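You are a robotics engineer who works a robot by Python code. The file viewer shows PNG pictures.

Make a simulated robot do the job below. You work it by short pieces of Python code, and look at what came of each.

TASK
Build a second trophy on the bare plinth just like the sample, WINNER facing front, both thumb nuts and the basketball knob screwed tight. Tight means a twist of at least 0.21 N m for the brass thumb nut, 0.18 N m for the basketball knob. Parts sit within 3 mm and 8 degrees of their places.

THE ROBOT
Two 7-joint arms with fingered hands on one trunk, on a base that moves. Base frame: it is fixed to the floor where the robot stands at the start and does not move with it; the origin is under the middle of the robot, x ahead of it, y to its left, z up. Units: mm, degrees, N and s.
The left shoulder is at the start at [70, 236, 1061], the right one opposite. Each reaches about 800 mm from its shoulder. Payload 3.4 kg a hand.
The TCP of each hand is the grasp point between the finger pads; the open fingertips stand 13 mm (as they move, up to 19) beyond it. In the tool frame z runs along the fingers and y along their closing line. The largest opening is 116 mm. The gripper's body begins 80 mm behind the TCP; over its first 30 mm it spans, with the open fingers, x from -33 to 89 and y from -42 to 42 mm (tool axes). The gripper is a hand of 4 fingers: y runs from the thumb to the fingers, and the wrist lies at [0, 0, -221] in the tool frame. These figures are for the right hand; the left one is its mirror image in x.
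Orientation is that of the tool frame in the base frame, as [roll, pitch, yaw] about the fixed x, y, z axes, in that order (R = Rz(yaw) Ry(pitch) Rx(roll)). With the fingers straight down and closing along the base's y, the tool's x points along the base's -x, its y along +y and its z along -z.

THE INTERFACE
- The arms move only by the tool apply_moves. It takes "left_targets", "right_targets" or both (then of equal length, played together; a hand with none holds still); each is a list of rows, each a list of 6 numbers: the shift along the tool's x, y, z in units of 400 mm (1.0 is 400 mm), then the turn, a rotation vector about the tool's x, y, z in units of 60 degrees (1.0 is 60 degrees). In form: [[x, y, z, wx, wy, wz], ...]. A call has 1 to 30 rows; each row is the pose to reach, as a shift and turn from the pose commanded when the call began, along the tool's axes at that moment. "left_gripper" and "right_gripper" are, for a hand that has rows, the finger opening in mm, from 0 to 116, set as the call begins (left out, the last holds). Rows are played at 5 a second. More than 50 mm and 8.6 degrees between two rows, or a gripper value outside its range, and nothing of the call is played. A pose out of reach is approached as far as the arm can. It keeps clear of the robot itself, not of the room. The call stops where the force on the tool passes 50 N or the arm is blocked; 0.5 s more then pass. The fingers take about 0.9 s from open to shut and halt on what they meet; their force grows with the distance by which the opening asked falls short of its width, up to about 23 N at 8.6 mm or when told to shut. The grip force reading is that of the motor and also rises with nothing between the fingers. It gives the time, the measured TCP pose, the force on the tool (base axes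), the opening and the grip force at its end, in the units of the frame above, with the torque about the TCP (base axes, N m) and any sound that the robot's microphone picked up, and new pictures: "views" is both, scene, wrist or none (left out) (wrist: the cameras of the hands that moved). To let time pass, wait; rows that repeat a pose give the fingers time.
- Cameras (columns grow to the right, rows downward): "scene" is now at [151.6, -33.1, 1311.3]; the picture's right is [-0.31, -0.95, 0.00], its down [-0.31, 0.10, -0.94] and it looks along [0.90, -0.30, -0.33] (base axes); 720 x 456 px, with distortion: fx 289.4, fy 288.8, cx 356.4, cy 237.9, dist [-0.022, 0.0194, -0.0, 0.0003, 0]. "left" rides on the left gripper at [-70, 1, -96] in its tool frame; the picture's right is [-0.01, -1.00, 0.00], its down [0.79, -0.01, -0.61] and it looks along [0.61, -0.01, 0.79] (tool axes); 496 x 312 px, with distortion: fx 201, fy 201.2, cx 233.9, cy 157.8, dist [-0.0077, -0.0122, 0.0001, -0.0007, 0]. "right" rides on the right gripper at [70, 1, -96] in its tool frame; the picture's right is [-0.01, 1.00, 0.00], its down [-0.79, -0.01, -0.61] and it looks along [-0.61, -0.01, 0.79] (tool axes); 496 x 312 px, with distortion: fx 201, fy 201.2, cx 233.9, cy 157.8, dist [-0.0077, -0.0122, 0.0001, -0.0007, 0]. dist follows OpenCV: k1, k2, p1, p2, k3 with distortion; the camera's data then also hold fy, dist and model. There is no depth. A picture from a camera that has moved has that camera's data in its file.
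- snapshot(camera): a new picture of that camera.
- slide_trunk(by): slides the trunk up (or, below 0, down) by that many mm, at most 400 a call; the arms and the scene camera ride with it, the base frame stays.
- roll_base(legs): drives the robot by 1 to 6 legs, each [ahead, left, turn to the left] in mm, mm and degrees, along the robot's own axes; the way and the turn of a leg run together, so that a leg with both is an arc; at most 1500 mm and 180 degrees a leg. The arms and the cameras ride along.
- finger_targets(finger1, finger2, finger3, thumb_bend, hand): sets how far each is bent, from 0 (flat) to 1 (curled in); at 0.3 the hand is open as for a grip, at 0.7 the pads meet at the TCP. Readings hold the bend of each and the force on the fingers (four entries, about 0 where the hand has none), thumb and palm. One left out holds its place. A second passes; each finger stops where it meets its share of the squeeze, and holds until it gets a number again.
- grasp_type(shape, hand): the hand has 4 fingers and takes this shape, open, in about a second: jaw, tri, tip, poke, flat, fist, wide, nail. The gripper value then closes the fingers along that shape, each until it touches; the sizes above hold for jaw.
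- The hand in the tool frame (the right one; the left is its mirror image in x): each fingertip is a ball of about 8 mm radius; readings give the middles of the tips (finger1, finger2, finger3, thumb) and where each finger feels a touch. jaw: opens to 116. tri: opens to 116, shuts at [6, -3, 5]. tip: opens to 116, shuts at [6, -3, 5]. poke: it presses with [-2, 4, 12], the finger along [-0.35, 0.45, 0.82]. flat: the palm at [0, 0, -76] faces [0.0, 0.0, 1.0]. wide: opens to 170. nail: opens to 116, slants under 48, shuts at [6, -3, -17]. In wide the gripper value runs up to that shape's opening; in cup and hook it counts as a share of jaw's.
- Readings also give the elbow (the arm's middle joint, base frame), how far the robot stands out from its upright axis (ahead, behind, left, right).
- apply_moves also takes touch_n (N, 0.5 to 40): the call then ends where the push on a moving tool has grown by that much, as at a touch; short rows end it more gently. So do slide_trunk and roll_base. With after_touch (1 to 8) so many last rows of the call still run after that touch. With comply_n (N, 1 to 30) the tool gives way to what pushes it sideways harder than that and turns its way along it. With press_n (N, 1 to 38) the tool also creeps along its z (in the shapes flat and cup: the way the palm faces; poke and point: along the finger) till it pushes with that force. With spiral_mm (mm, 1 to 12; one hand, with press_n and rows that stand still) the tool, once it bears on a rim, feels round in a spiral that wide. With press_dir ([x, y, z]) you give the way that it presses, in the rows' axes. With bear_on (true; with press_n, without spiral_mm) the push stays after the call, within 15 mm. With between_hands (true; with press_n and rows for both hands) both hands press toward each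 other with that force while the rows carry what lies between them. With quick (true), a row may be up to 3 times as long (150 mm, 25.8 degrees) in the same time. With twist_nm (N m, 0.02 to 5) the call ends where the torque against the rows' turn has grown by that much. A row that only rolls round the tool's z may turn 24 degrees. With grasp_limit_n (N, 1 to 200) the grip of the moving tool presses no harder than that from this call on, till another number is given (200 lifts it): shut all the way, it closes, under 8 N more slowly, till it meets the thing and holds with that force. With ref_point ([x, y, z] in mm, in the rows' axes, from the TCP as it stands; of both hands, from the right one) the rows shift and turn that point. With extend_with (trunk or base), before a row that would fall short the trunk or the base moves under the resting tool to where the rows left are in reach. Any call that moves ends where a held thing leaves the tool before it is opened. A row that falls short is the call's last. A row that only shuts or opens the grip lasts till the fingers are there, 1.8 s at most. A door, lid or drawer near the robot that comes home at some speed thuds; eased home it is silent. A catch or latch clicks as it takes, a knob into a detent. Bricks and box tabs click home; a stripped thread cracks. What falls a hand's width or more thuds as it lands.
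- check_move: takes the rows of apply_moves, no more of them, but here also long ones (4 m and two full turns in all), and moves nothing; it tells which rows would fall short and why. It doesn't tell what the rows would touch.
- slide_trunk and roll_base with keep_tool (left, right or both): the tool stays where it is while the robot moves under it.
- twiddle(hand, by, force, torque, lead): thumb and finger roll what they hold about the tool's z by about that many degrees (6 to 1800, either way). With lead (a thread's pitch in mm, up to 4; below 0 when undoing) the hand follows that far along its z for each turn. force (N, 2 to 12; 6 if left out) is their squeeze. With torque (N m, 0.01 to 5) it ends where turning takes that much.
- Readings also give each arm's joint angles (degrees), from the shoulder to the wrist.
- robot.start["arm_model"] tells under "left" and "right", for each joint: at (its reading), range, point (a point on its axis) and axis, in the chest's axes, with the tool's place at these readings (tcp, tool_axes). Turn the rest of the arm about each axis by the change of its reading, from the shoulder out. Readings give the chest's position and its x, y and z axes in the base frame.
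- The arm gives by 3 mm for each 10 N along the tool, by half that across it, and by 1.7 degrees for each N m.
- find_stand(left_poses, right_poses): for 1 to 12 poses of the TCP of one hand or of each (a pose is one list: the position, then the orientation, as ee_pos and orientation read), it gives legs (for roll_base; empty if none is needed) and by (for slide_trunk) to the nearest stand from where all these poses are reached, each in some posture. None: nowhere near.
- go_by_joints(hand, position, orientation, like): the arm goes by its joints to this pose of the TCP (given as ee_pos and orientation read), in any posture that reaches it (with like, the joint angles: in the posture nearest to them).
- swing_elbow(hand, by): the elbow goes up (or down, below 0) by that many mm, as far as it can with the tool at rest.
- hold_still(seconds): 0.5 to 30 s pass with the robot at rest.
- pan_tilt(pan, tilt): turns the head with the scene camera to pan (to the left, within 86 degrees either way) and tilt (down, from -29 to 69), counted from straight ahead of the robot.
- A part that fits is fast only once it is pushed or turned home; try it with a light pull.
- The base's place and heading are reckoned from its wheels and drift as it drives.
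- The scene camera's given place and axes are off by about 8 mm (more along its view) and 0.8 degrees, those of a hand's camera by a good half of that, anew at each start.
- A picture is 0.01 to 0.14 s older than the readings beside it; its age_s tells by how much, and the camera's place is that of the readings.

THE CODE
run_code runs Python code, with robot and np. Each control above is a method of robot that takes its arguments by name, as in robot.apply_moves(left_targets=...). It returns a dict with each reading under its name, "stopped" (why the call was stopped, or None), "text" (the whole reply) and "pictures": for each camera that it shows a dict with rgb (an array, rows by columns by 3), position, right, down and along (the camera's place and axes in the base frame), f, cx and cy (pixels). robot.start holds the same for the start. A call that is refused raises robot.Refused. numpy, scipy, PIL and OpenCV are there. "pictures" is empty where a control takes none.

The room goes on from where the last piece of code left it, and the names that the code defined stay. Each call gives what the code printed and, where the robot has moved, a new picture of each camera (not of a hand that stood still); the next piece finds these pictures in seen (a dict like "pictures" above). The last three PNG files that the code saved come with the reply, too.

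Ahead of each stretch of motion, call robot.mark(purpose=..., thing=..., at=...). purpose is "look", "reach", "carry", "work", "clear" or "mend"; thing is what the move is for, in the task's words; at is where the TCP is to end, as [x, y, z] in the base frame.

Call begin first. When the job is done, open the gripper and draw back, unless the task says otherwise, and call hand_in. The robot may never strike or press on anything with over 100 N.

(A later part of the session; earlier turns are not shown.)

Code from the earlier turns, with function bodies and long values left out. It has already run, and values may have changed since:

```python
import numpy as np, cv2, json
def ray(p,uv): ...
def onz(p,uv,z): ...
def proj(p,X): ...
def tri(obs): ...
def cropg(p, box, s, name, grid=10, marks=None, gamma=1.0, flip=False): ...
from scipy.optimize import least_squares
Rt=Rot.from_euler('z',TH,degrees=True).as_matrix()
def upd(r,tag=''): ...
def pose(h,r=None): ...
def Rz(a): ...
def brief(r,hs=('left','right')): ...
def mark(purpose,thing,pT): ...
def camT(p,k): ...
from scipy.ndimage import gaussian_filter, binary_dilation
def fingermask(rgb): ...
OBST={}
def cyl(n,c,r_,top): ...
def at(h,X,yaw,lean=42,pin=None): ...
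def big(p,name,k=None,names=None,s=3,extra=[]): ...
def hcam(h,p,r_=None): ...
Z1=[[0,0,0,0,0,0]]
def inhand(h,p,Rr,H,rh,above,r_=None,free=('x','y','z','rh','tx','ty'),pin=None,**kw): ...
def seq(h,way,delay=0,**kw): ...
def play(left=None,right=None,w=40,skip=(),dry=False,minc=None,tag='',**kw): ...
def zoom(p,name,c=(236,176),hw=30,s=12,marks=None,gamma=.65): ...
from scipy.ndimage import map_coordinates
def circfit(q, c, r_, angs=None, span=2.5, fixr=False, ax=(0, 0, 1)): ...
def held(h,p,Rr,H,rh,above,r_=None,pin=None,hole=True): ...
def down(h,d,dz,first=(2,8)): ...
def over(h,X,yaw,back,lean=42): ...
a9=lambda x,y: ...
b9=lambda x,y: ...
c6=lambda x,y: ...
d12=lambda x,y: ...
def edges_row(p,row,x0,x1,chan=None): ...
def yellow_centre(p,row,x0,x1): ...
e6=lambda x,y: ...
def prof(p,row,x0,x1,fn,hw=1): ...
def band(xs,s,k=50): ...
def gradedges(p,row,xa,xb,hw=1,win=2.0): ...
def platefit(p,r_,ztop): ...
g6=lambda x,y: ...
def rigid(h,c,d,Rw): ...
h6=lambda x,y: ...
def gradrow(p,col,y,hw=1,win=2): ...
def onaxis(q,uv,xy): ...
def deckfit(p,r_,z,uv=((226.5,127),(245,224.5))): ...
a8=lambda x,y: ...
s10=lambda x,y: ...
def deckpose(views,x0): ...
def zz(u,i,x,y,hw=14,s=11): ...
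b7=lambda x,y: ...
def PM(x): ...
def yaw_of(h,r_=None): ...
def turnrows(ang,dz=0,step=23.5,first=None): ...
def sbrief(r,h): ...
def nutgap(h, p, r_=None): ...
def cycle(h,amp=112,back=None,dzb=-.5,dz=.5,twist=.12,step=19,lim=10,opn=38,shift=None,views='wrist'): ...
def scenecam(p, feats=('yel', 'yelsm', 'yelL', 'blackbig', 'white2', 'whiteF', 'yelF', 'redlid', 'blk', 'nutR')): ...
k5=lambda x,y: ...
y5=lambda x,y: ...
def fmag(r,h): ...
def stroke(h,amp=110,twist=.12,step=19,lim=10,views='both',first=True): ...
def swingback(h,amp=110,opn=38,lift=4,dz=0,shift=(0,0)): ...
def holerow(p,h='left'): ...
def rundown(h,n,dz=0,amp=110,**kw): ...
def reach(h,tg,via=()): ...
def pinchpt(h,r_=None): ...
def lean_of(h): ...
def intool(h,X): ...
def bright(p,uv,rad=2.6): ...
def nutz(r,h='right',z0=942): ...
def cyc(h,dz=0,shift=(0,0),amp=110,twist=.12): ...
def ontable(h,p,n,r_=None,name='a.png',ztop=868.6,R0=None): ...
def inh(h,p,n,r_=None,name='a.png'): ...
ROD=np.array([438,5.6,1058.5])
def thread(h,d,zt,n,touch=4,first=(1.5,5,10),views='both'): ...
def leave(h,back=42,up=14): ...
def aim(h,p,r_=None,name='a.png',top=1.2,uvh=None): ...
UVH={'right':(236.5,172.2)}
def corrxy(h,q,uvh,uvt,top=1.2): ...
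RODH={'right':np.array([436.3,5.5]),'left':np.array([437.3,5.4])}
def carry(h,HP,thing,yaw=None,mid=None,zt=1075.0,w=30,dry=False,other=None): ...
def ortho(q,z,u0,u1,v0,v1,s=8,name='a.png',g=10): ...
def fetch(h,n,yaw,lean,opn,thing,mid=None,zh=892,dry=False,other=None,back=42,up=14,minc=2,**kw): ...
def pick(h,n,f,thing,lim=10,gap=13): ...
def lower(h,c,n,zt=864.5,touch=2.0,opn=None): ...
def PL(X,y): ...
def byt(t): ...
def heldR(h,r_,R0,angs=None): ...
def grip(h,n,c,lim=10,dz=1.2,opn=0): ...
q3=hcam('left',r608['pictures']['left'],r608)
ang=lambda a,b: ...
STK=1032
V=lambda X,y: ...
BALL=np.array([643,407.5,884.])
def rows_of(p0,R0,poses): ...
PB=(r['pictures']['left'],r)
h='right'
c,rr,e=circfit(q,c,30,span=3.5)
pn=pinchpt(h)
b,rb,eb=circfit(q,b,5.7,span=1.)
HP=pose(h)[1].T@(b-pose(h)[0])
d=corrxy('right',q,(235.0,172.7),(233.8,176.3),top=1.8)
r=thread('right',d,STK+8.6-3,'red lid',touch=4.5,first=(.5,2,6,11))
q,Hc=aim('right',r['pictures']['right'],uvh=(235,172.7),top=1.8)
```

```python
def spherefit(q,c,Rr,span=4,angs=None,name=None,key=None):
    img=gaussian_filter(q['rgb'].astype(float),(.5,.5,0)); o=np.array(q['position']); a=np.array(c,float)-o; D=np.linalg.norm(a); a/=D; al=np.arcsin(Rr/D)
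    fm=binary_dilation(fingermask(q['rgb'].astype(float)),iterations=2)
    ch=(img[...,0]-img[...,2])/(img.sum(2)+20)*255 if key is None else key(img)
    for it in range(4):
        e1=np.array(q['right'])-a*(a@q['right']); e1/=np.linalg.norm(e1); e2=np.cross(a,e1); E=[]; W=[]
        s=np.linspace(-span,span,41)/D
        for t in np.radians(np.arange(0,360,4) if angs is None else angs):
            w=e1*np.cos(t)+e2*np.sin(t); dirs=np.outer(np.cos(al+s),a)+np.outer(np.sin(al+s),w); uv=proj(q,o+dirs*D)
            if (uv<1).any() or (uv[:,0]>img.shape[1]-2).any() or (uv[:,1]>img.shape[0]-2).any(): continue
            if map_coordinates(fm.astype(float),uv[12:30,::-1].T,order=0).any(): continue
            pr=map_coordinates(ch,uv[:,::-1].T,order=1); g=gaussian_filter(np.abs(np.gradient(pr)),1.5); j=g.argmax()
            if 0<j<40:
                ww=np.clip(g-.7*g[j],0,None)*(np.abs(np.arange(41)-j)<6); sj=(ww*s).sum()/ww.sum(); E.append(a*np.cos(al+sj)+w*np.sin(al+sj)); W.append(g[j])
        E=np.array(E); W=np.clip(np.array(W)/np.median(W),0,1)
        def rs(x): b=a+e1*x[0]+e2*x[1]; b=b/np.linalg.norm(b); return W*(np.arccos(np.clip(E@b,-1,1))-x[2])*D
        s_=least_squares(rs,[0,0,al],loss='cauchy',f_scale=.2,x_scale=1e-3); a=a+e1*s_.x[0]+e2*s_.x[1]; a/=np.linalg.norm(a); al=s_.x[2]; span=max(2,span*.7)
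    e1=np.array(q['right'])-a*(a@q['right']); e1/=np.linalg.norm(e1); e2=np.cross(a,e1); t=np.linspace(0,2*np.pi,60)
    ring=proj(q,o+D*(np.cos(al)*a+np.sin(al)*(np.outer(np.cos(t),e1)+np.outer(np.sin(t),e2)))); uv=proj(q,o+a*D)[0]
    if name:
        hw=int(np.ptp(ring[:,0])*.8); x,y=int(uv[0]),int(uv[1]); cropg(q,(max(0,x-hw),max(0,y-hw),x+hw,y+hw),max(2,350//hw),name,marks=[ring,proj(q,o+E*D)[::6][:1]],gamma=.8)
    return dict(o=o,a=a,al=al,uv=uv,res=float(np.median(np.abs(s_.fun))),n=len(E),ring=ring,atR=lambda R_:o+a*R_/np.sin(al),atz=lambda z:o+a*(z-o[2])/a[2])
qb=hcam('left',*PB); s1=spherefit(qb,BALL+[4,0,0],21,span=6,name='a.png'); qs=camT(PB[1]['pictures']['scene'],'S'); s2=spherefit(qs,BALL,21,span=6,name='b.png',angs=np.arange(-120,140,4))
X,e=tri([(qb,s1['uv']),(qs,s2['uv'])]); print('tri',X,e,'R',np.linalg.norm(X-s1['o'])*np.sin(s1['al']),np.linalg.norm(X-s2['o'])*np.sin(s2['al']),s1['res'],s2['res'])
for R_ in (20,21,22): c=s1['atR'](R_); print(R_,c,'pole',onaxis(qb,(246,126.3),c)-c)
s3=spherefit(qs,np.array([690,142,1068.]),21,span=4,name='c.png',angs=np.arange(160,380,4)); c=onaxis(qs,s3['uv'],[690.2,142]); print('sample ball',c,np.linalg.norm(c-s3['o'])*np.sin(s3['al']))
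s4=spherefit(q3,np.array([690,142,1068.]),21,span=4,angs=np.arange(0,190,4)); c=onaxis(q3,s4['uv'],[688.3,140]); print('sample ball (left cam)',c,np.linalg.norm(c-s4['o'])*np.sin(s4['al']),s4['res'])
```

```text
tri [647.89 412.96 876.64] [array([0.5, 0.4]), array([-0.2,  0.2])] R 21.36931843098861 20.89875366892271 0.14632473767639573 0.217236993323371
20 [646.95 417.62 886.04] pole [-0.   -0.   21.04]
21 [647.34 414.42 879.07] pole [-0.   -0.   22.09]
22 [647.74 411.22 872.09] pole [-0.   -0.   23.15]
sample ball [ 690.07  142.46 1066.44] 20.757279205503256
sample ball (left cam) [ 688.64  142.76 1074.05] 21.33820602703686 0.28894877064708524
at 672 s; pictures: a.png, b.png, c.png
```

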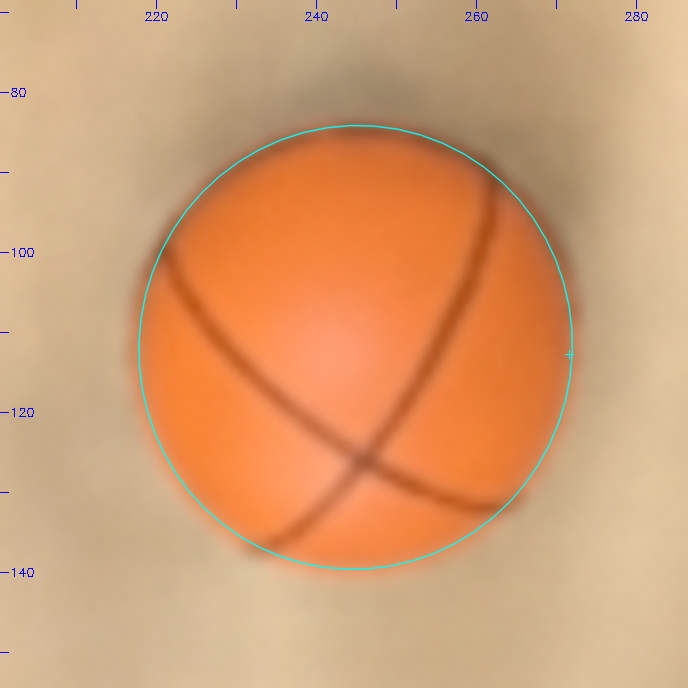

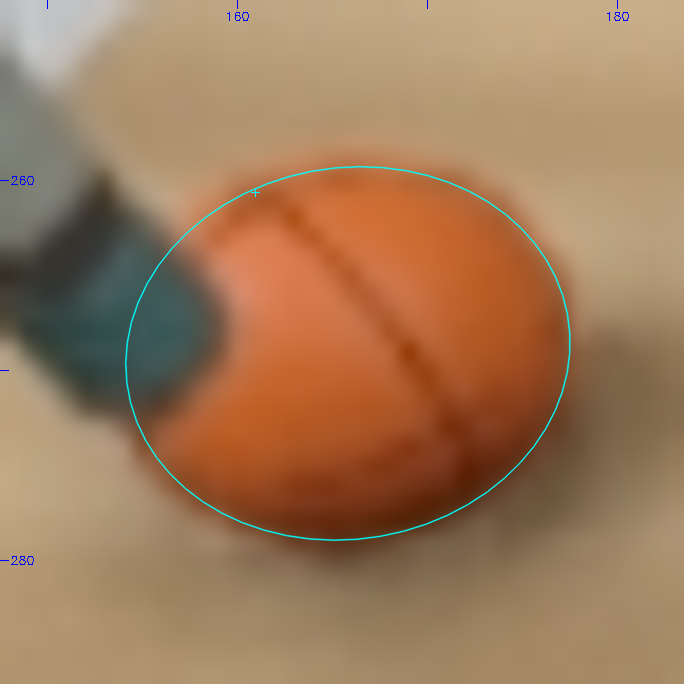

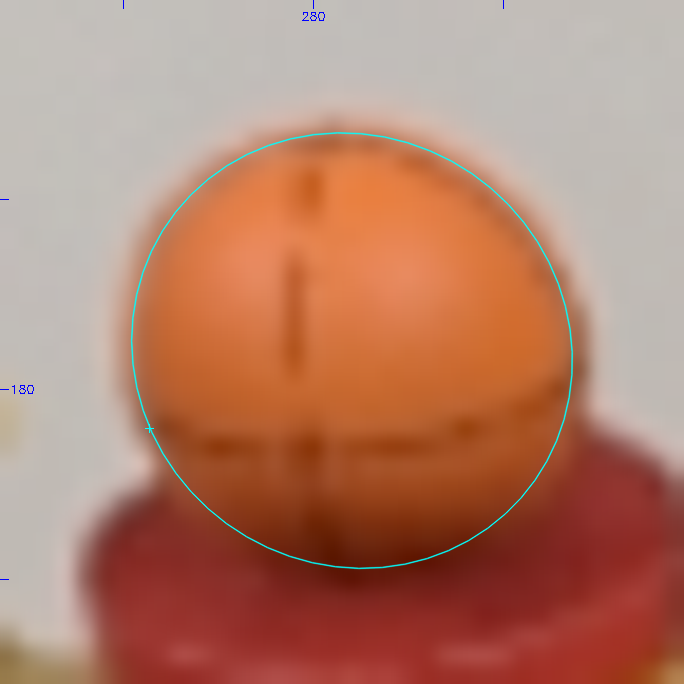

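```python
STK=1045; cyl('stack10',ROD,30,STK); BALL=np.array([647.4,414.0,878.5])
h='right'; pn=pinchpt(h); y=yaw_of(h); ln=lean_of(h); f_=Rz(y)@[1,0,0]
SR=seq(h,[at(h,pn+[0,0,16],y,ln),at(h,pn-f_*14+[0,0,40],y,ln),at(h,[436,-80,1088],y-4,ln),at(h,[462,-158,1068],66,56)],delay=1)
p,R_=pose('left'); SL=seq('left',[(np.r_[BALL[:2],912],R_),(np.r_[BALL[:2],884],R_)],delay=3,n=5)
mark('reach','basketball knob',SL[-1][0])
r=play(left=SL,right=SR,w={'left':50,'right':74},skip=('ball',),minc=3,left_gripper=50,right_gripper=74,views='both')
qb2=hcam('left',r['pictures']['left']); s5=spherefit(qb2,BALL,21.4,span=5,name='a.png')
X,e=tri([(qb,s1['uv']),(qb2,s5['uv'])]); print('tri',X,e,'R',np.linalg.norm(X-s5['o'])*np.sin(s5['al']),s5['n'],s5['res'])
for R_ in (21,21.4,22): print(R_,s5['atR'](R_),'tool',intool('left',s5['atR'](R_)))
cropg(r['pictures']['scene'],(290,240,430,410),5,'b.png'); None
```

```text
left clear [('table', (12.6, 7, [19.0, 33.0, 5.0])), ('sample2', (149.7, 7, [38.0, 0.0, -90.0])), ('sample', (158.3, 7, [19.0, -44.0, -18.0]))]
right clear [('stack10', (4.2, 0, [-19.0, 45.0, 5.0])), ('stack9', (9.8, 0, [-19.0, 45.0, 5.0])), ('hh0', (16.6, 0, [-19.0, 41.0, -65.0]))]
8 rows; hands apart 358 ['every row is in reach']
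t 676.2 stopped: None
  left T [647.27 413.34 884.5 ] z [0.003, 0.0, -1.0] w 50.5 gf 0.0 F [ 0.79 -0.66 -0.2 ] Tq [ 0.01 -0.02  0.01] ff [0.0, 0.0, 0.0, 0.0, 0.1, 0.1]
   tips [[-18.4, 33.2, 4.9], [19.5, 32.9, 3.7], [19.5, -32.5, 4.6], [-17.3, -33.1, 4.3]] q [105.4, 40.0, -118.0, 44.5, -69.0, 85.7, 1.2]
  right T [ 465.41 -152.65 1088.  ] z [0.341, 0.752, -0.564] w 75.4 gf 0.1 F [-0.3  -0.33  0.3 ] Tq [-0.01  0.01 -0.02] ff [0.1, 0.0, 0.0, 0.1, 0.1, 0.1]
   tips [[19.0, 45.2, 4.9], [-20.0, 46.4, 4.9], [-18.9, -45.9, 5.0], [18.9, -45.3, 5.6]] q [106.6, 82.7, -78.3, 125.5, -52.4, 58.4, -111.3]
   ["left joints allow a turn about the tool's z of: [170.0, -170.0]", "right joints allow a turn about the tool's z of: [280.0, -60.0]"]
tri [647.7  415.23 880.98] [array([0.6, 0.1]), array([-0.8, -0.1])] R 20.617425328784623 90 0.15522299459370836
21 [648.23 413.85 879.16] tool [-0.5  -0.94  5.34]
21.4 [648.29 412.45 877.21] tool [ 0.9  -1.    7.29]
22 [648.39 410.35 874.29] tool [ 3.   -1.08 10.22]
at 676 s; pictures: scene, right, left, a.png, b.png
```

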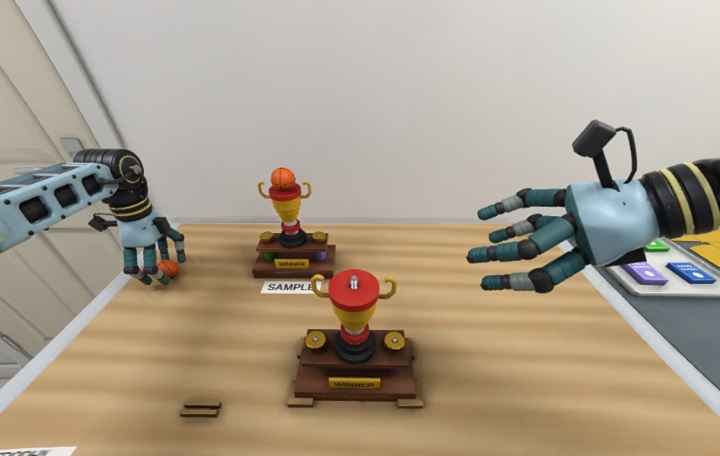

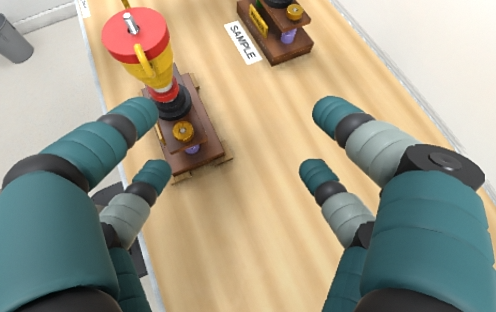

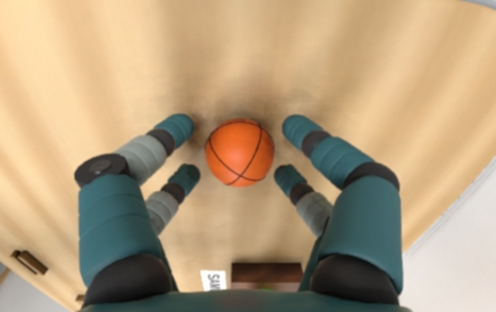

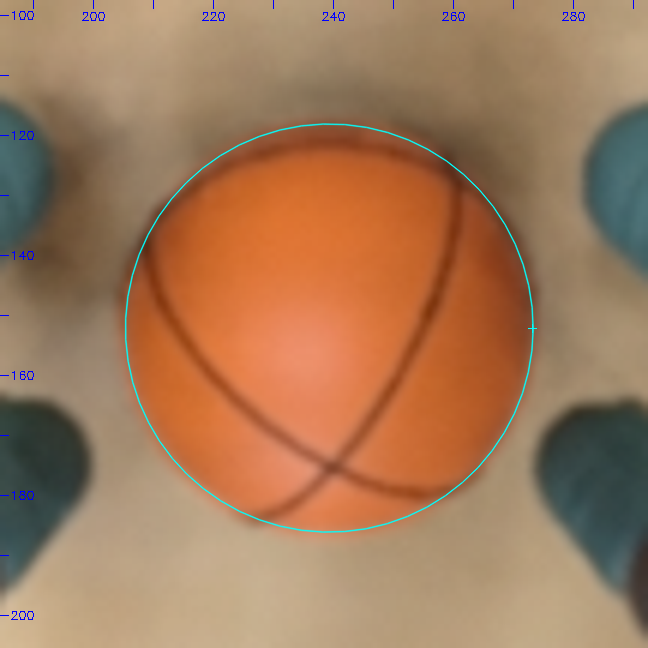

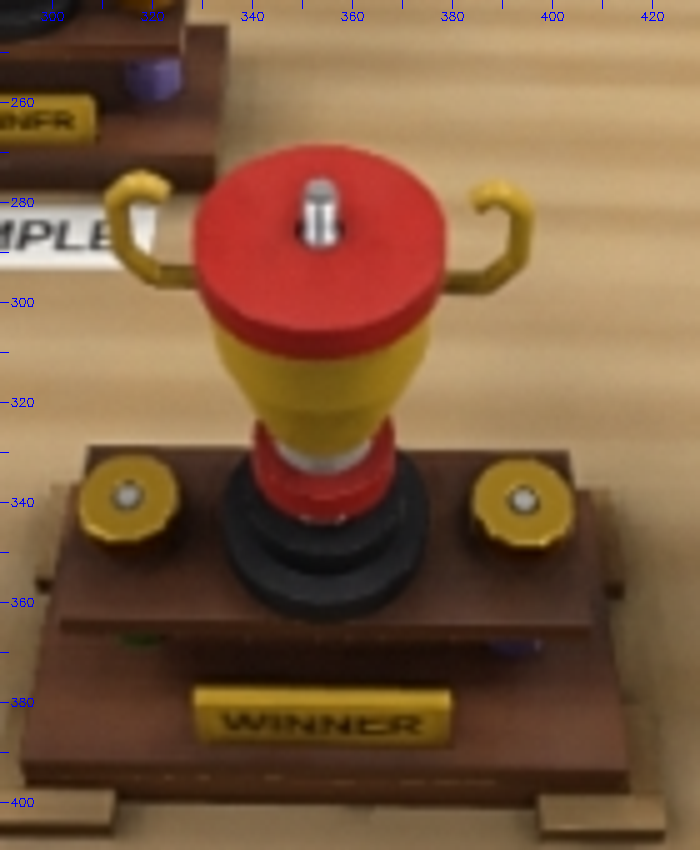

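```python
h='left'; PRod=r
mark('reach','basketball knob',pose(h)[0])
rows=[[-.4/400,-1.2/400,.5/400,0,0,0]]*6
r=upd(robot.apply_moves(left_targets=rows,left_gripper=0,grasp_limit_n=7,views='wrist')); brief(r,['left']); print(r['left_touch'])
def ballin(r_,name='a.png',pole=None):
    q=hcam('left',r_['pictures']['left'],r_); p,R_=pose('left',r_); s=spherefit(q,p+R_@[0,0,5],21,span=4,name=name)
    c=s['atR'](21); print('ball in tool',R_.T@(c-p),'T',c,'n',s['n'],'res %.2f'%s['res'],'uv',s['uv'],'pole expected at',proj(q,c+[0,0,21.6])[0]); return s,q
print('before:',end=' '); ballin(PRod,None); s6,q6=ballin(r)
```

```text
t 678.0 stopped: None
  left T [648.82 413.19 884.  ] z [0.003, 0.0, -1.0] w 23.5 gf 6.8 F [ 0.16  0.7  -0.7 ] Tq [-0.01 -0.   -0.03] ff [3.5, 4.3, 5.1, 0.1, 3.9, 0.0]
   tips [[-19.0, 15.9, 4.1], [19.3, 20.6, 4.3], [19.0, -18.0, 3.0], [-18.6, -16.1, 2.2]] q [105.1, 39.5, -117.9, 43.6, -68.9, 85.8, 0.8]
   ["left joints allow a turn about the tool's z of: [170.0, -170.0]"]
[[-14.1, 13.3, 3.2], [14.7, 15.2, 4.5], [15.8, -16.0, 4.5], [-16.0, -14.1, 3.3]]
before: ball in tool [-0.5  -0.94  5.34] T [648.23 413.85 879.16] n 90 res 0.15 uv [239.25 152.33] pole expected at [239.91 175.66]
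ball in tool [-0.91 -0.9   3.38] T [649.73 414.1  880.62] n 58 res 0.21 uv [239.23 153.64] pole expected at [239.9  177.58]
at 678 s; pictures: scene, left, a.png
```

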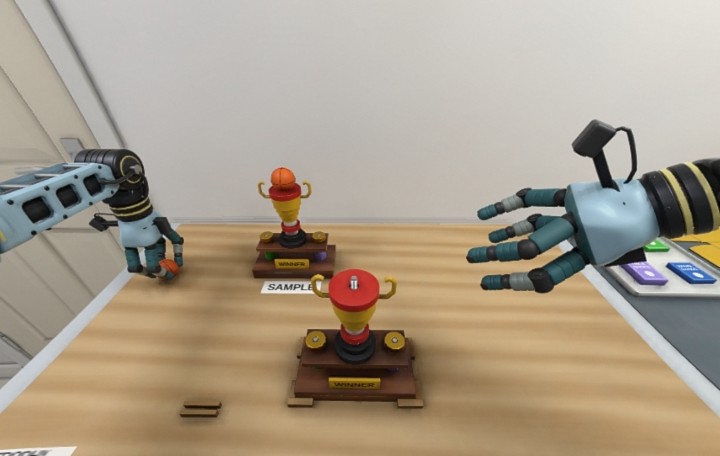

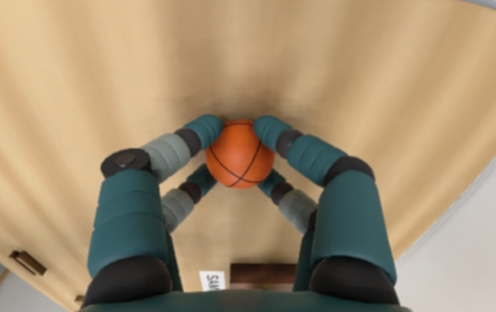

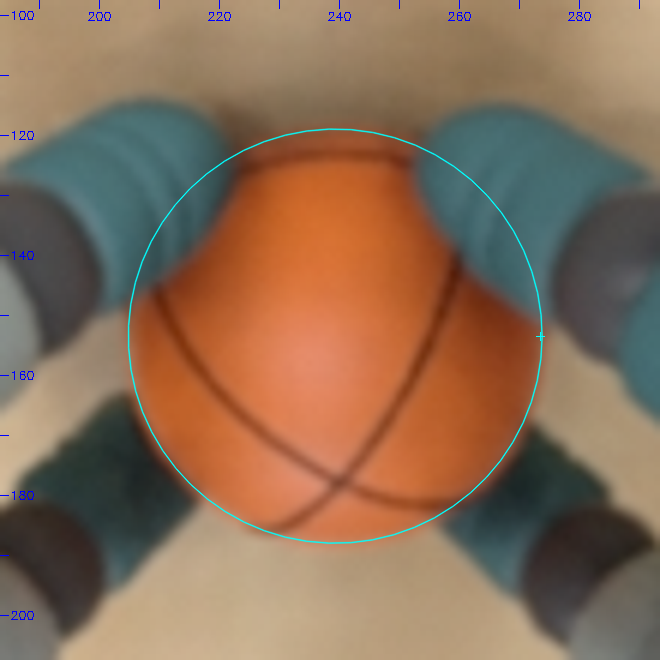

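```python
OBST.pop('ball',None)
p,R_=pose('left'); BT=np.array([.5,-.6,5.0])
G=lambda X:(np.array(X,float)-R_@BT,R_)
c0=p+R_@BT
S=seq('left',[G(c0+[-2,-2,26]),G([560,270,1025]),G([455,75,1112]),G([437,6.3,1110])]); S+=[G([437,6.3,1103]),G([437,6.3,1101])]
mark('carry','basketball knob',S[-1][0])
r=play(left=S,w=24,minc=8,skip=('table',),grasp_limit_n=9,views='both')
print(r['left_touch']); s7,q7=ballin(r,'a.png')
pr=robot.snapshot(camera='right')['pictures']['right']
zoom(r['pictures']['left'],'a.png',(238,125),70,7,gamma=.8); cropg(r['pictures']['scene'],(300,200,410,320),8,'b.png'); cropg(pr,(60,0,200,100),7,'c.png',gamma=.8); None
```

```text
left clear [('hh3', (34.7, 16, [-19.0, -20.0, 5.0])), ('hh2', (35.7, 16, [19.0, -20.0, 5.0])), ('hh4', (37.1, 16, [-19.0, -20.0, 5.0]))]
17 rows; hands apart 102 ['every row is in reach']
t 682.8 stopped: None
  left T [ 434.12    7.61 1104.3 ] z [0.003, 0.0, -1.0] w 22.3 gf 6.4 F [ 0.59 -0.42 -0.4 ] Tq [-0.02  0.02  0.01] ff [3.8, 4.5, 6.5, 0.0, 4.3, 0.0]
   tips [[-19.5, 16.3, 3.5], [18.7, 18.9, 2.8], [19.0, -18.0, 3.0], [-19.2, -16.0, 2.4]] q [138.4, 15.0, -101.2, 85.4, -44.3, 96.6, 68.6]
   ["left joints allow a turn about the tool's z of: [250.0, -130.0]"]
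[[-14.1, 11.7, 3.0], [15.2, 14.6, 3.0], [16.9, -16.0, 4.4], [-16.1, -14.6, 4.8]]
ball in tool [ 0.98 -2.01  5.17] T [ 436.15    6.63 1099.13] n 49 res 0.19 uv [240.9  154.41] pole expected at [241.82 177.91]
at 683 s; pictures: scene, left, a.png, b.png, c.png
```

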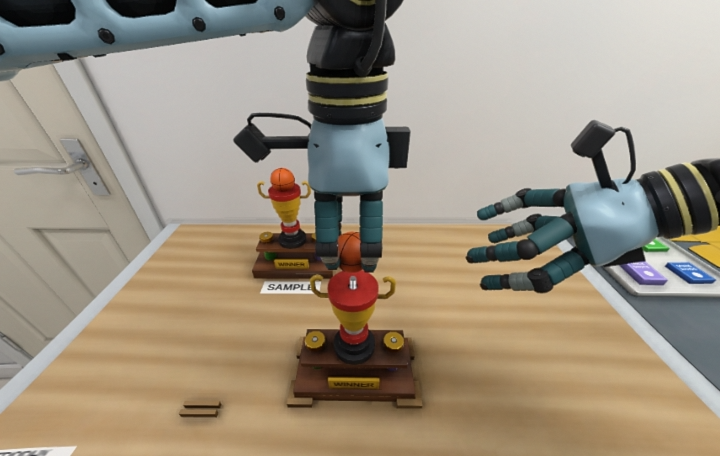

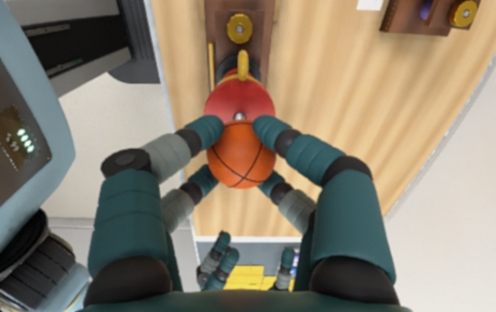

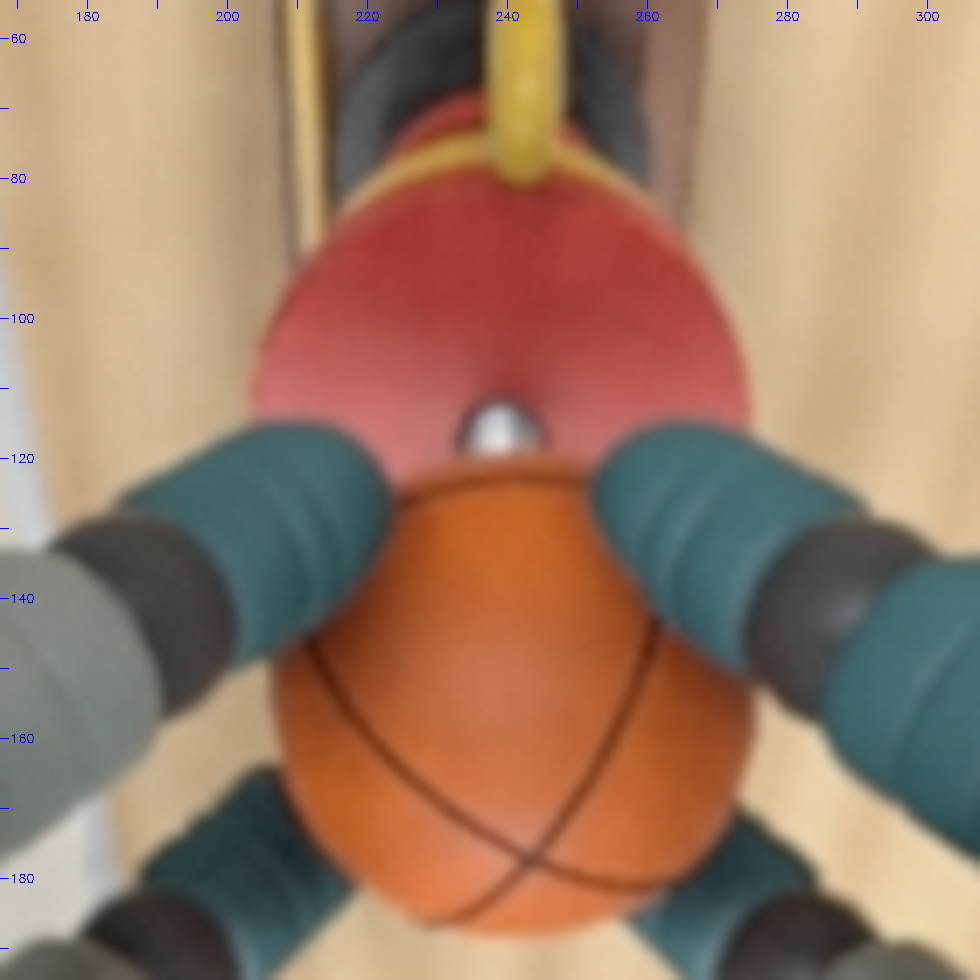

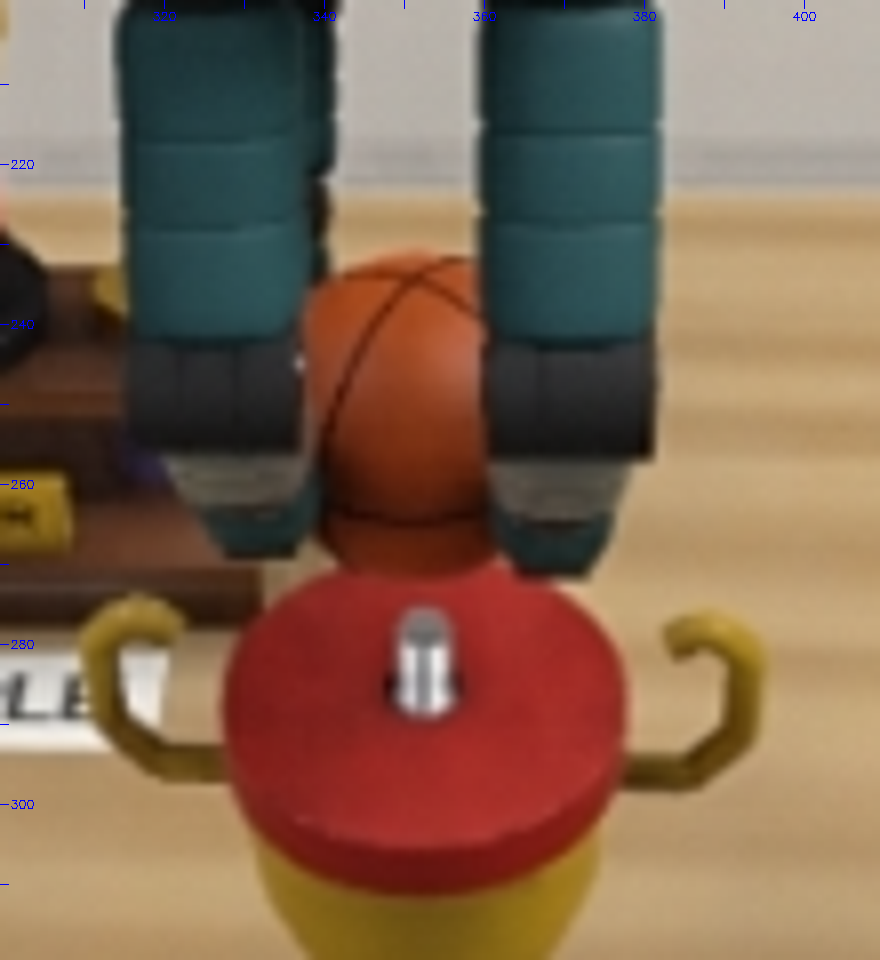

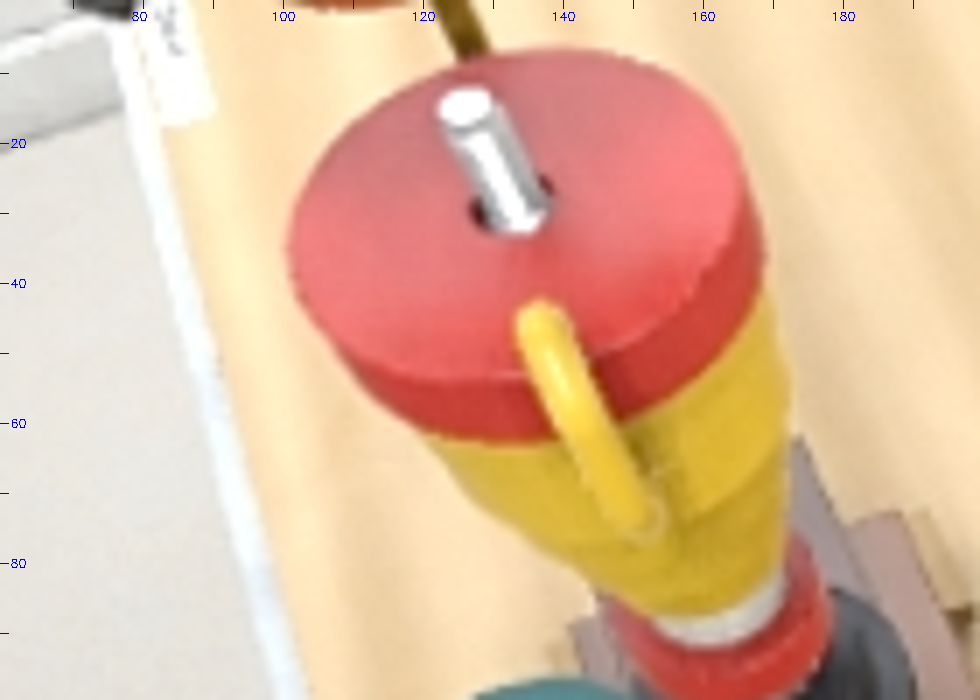

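```python
qs=camT(r['pictures']['scene'],'S'); qr=hcam('right',pr)
lc,lr,le=circfit(q7,np.array([436,6.5,1045.]),29.8,angs=np.r_[15:75:3,105:165:3],span=3); print('lid (left cam)',lc,lr,le,'rod base',onz(q7,(238.9,117.8),1045))
tipS=onz(qs,(352.6,277.6),1058.5); tipR=onz(qr,(126,14.7),1058.5); print('tip scene',tipS,'tip right',tipR,tri([(qs,(352.6,277.6)),(qr,(126,14.7))]))
lcs,lrs,le=circfit(qs,np.array([438,7,1045.]),29.8,angs=np.r_[60:300:4],span=2); print('lid (scene)',lcs,lrs,le)
# ball: pole and equator seam crossing in the scene picture
cB=s7['atR'](21); poleL=ray(q7,(243.3,177.2)); o=q7['position']; b_=poleL@(o-cB); t_=-b_-np.sqrt(b_**2-((o-cB)@(o-cB)-21.6**2)); ax=(o+t_*poleL-cB)/21.6; print('ball',cB,'axis',np.round(ax,3))
pS_=onaxis(qs,(351.8,234.0),tipS); print('pole in scene cam on rod plane',pS_)
sb=spherefit(qs,np.array([tipS[0],tipS[1]+1,1099.]),21,span=2.5,angs=np.r_[55:125:3,240:290:3],name='a.png',key=lambda im:(im[...,0]-im[...,2])/(im.sum(2)+20)*255+(im[...,1])/(im.sum(2)+20)*0); print(onaxis(qs,sb['uv'],tipS),sb['uv'],sb['n'])
cropg(r['pictures']['scene'],(325,225,380,295),14,'a.png',gamma=.7,marks=[sb['ring'],proj(qs,np.array([tipS,tipS+[0,0,62]]))]); None
```

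```text
lid (left cam) [ 435.46    9.69 1045.  ] 28.391989782790848 0.14239785975924224 rod base [ 435.75    5.37 1045.  ]
tip scene [ 437.82    6.22 1058.5 ] tip right [ 436.23   10.37 1058.5 ] (array([ 436.23,    6.36, 1060.6 ]), [array([-0.2, -0.4]), array([-0.1,  0.6])])
lid (scene) [ 437.63    6.67 1045.  ] 30.054686582611478 0.19370599179760045
ball [ 436.15    6.63 1099.13] axis [0.04 0.02 1.  ]
pole in scene cam on rod plane [ 437.82    6.14 1120.25]
[ 437.8     6.81 1096.8 ] [351.53 251.78] 37
at 683 s; pictures: a.png
```

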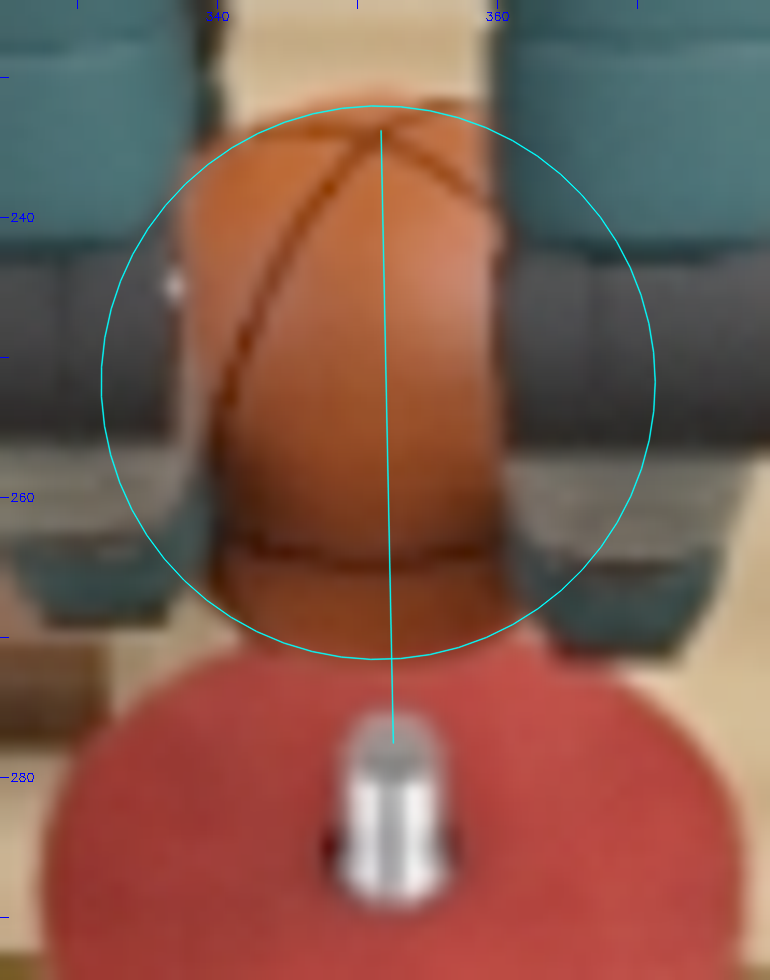

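```python
p,R_=pose('left'); S=[(p+np.array([.4,-.1,-z]),R_) for z in (2,8,14,17,20,23,26,29,32)]
mark('carry','basketball knob',S[-2][0])
r=upd(robot.apply_moves(left_targets=rows_of(p,R_,S),touch_n=3,views='both')); brief(r,['left']); print(r['left_touch'])
s8,q8=ballin(r,None)
pr=robot.snapshot(camera='right')['pictures']['right']
zoom(r['pictures']['left'],'a.png',(238,135),70,6,gamma=.8); cropg(r['pictures']['scene'],(300,220,410,320),8,'b.png',gamma=.8); cropg(pr,(60,0,200,100),7,'c.png',gamma=.8); None
```

```text
t 685.4 stopped: stopped in row 9 (left hand): the force on the tool changed by as much as was asked; the commanded pose now lies on the row's line, as far along as the tool got
  left T [ 435.5     7.92 1078.  ] z [0.003, 0.002, -1.0] w 21.2 gf 8.0 F [-2.07  0.39 -0.2 ] Tq [ 0.03 -0.03 -0.01] ff [5.5, 5.8, 6.8, 0.1, 4.8, 0.0]
   tips [[-18.7, 16.7, 3.1], [19.1, 20.1, 3.2], [19.3, -16.8, 2.6], [-20.1, -14.5, 2.8]] q [136.5, 16.0, -102.3, 89.3, -46.2, 93.1, 69.8]
   ["left joints allow a turn about the tool's z of: [250.0, -130.0]", "stopped in row 9 (left hand): the force on the tool changed by as much as was asked; the commanded pose now lies on the row's line, as far along as the tool got"]
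[[-13.6, 12.7, 3.9], [14.9, 14.6, 3.9], [16.8, -14.6, 3.8], [-16.8, -12.6, 5.4]]
ball in tool [ 1.14 -1.31  5.25] T [ 436.83    6.8  1072.76] n 51 res 0.20 uv [239.77 154.53] pole expected at [240.51 177.96]
at 685 s; pictures: scene, left, a.png, b.png, c.png
```

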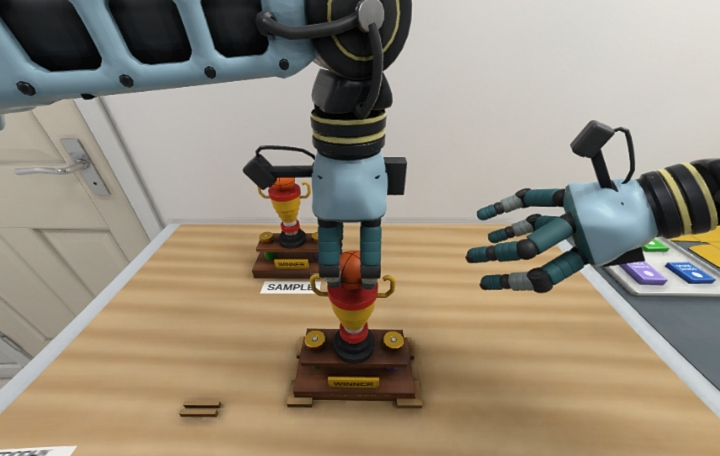

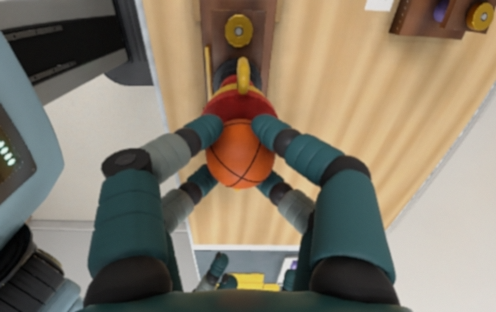

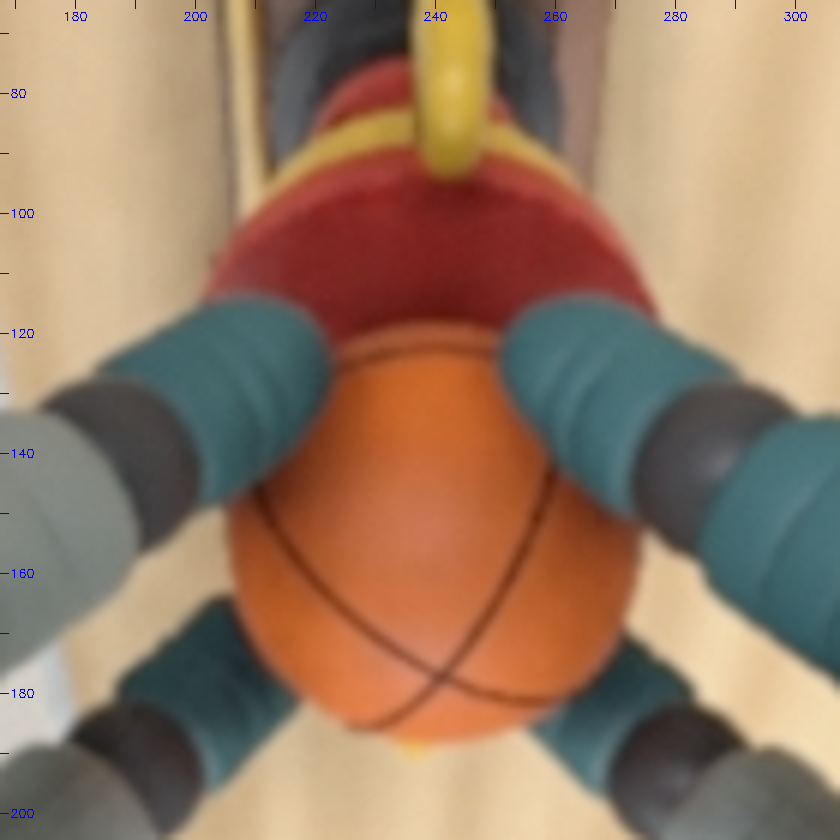

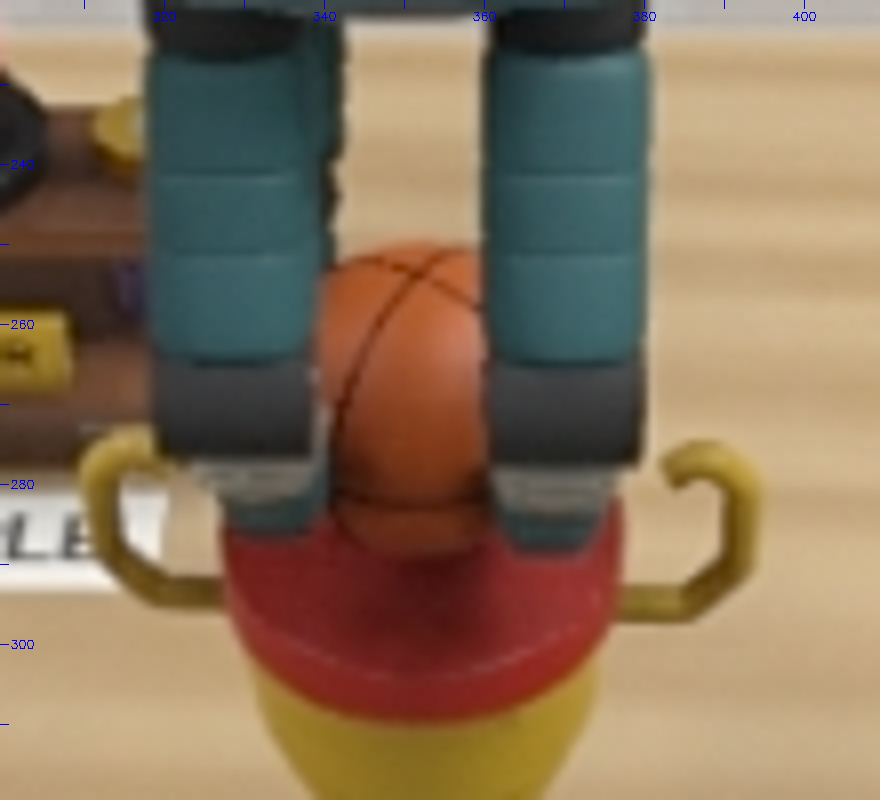

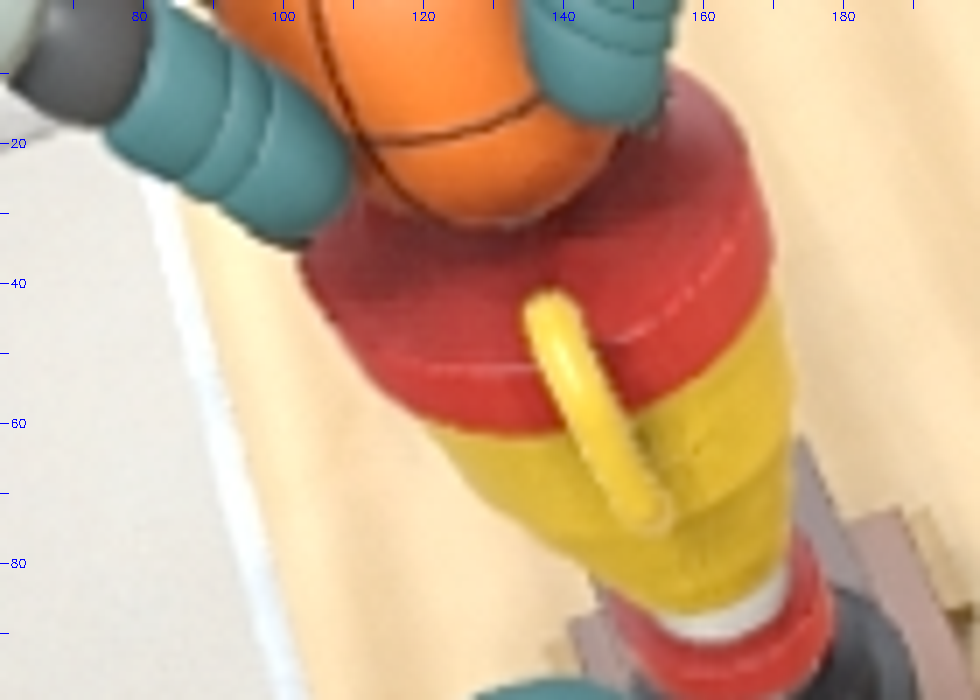

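```python
h='left'
def bbrief(r):
    p,R_=pose('left',r); F=np.array(r['left_wrist_force'])@Rt; Tq=np.array(r['left_ft_torque'])@Rt
    ex=[l for l in r['text'].split('\n') if not l.startswith(('left_','right_','time_s','trunk travel','robot x','stands out','chest','head pan','left joints','right joints'))]
    print('t %.1f yaw %.1f q7 %.0f'%(r['time_s'],yaw_of('left',r),r['left_joint angles'][6]),'TCP',p,'F',F.round(1),'Tq',Tq.round(3).tolist(),'ff',r['left_finger forces'],'tipy',[t[1] for t in r['left_fingertips']],ex)
sh=np.array([0,.7,0])/400
rows=[[0,sh[1],0,0,0,0]]+[[0,sh[1],0,0,0,x[5]] for x in turnrows(180,step=8.5)]
mark('work','basketball knob',pose(h)[0])
r=upd(robot.apply_moves(left_targets=rows,ref_point=[1.0,-1.0,0],press_n=3,twist_nm=.12,views='both')); bbrief(r); print(r['left_touch'])
s8,q8=ballin(r,None)
pr=robot.snapshot(camera='right')['pictures']['right']
zoom(r['pictures']['left'],'a.png',(238,135),70,6,gamma=.8); cropg(r['pictures']['scene'],(290,220,420,410),5,'b.png',gamma=.8); cropg(pr,(60,0,200,100),7,'c.png',gamma=.8); None
```

```text
t 690.7 yaw -89.9 q7 -99 TCP [ 438.09    5.06 1076.6 ] F [ 1.  -1.2  2.2] Tq [-0.037, 0.125, -0.01] ff [6.8, 7.6, 9.0, 0.0, 9.0, 0.0] tipy [16.7, 18.9, -16.8, -15.0] []
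[[-14.3, 11.8, 3.1], [15.5, 15.0, 2.7], [17.2, -15.0, 4.2], [-16.3, -13.5, 6.0]]
ball in tool [ 1.21 -1.56  5.28] T [ 436.53    6.26 1071.31] n 48 res 0.22 uv [240.18 154.6 ] pole expected at [240.77 178.02]
at 691 s; pictures: scene, left, a.png, b.png, c.png
```

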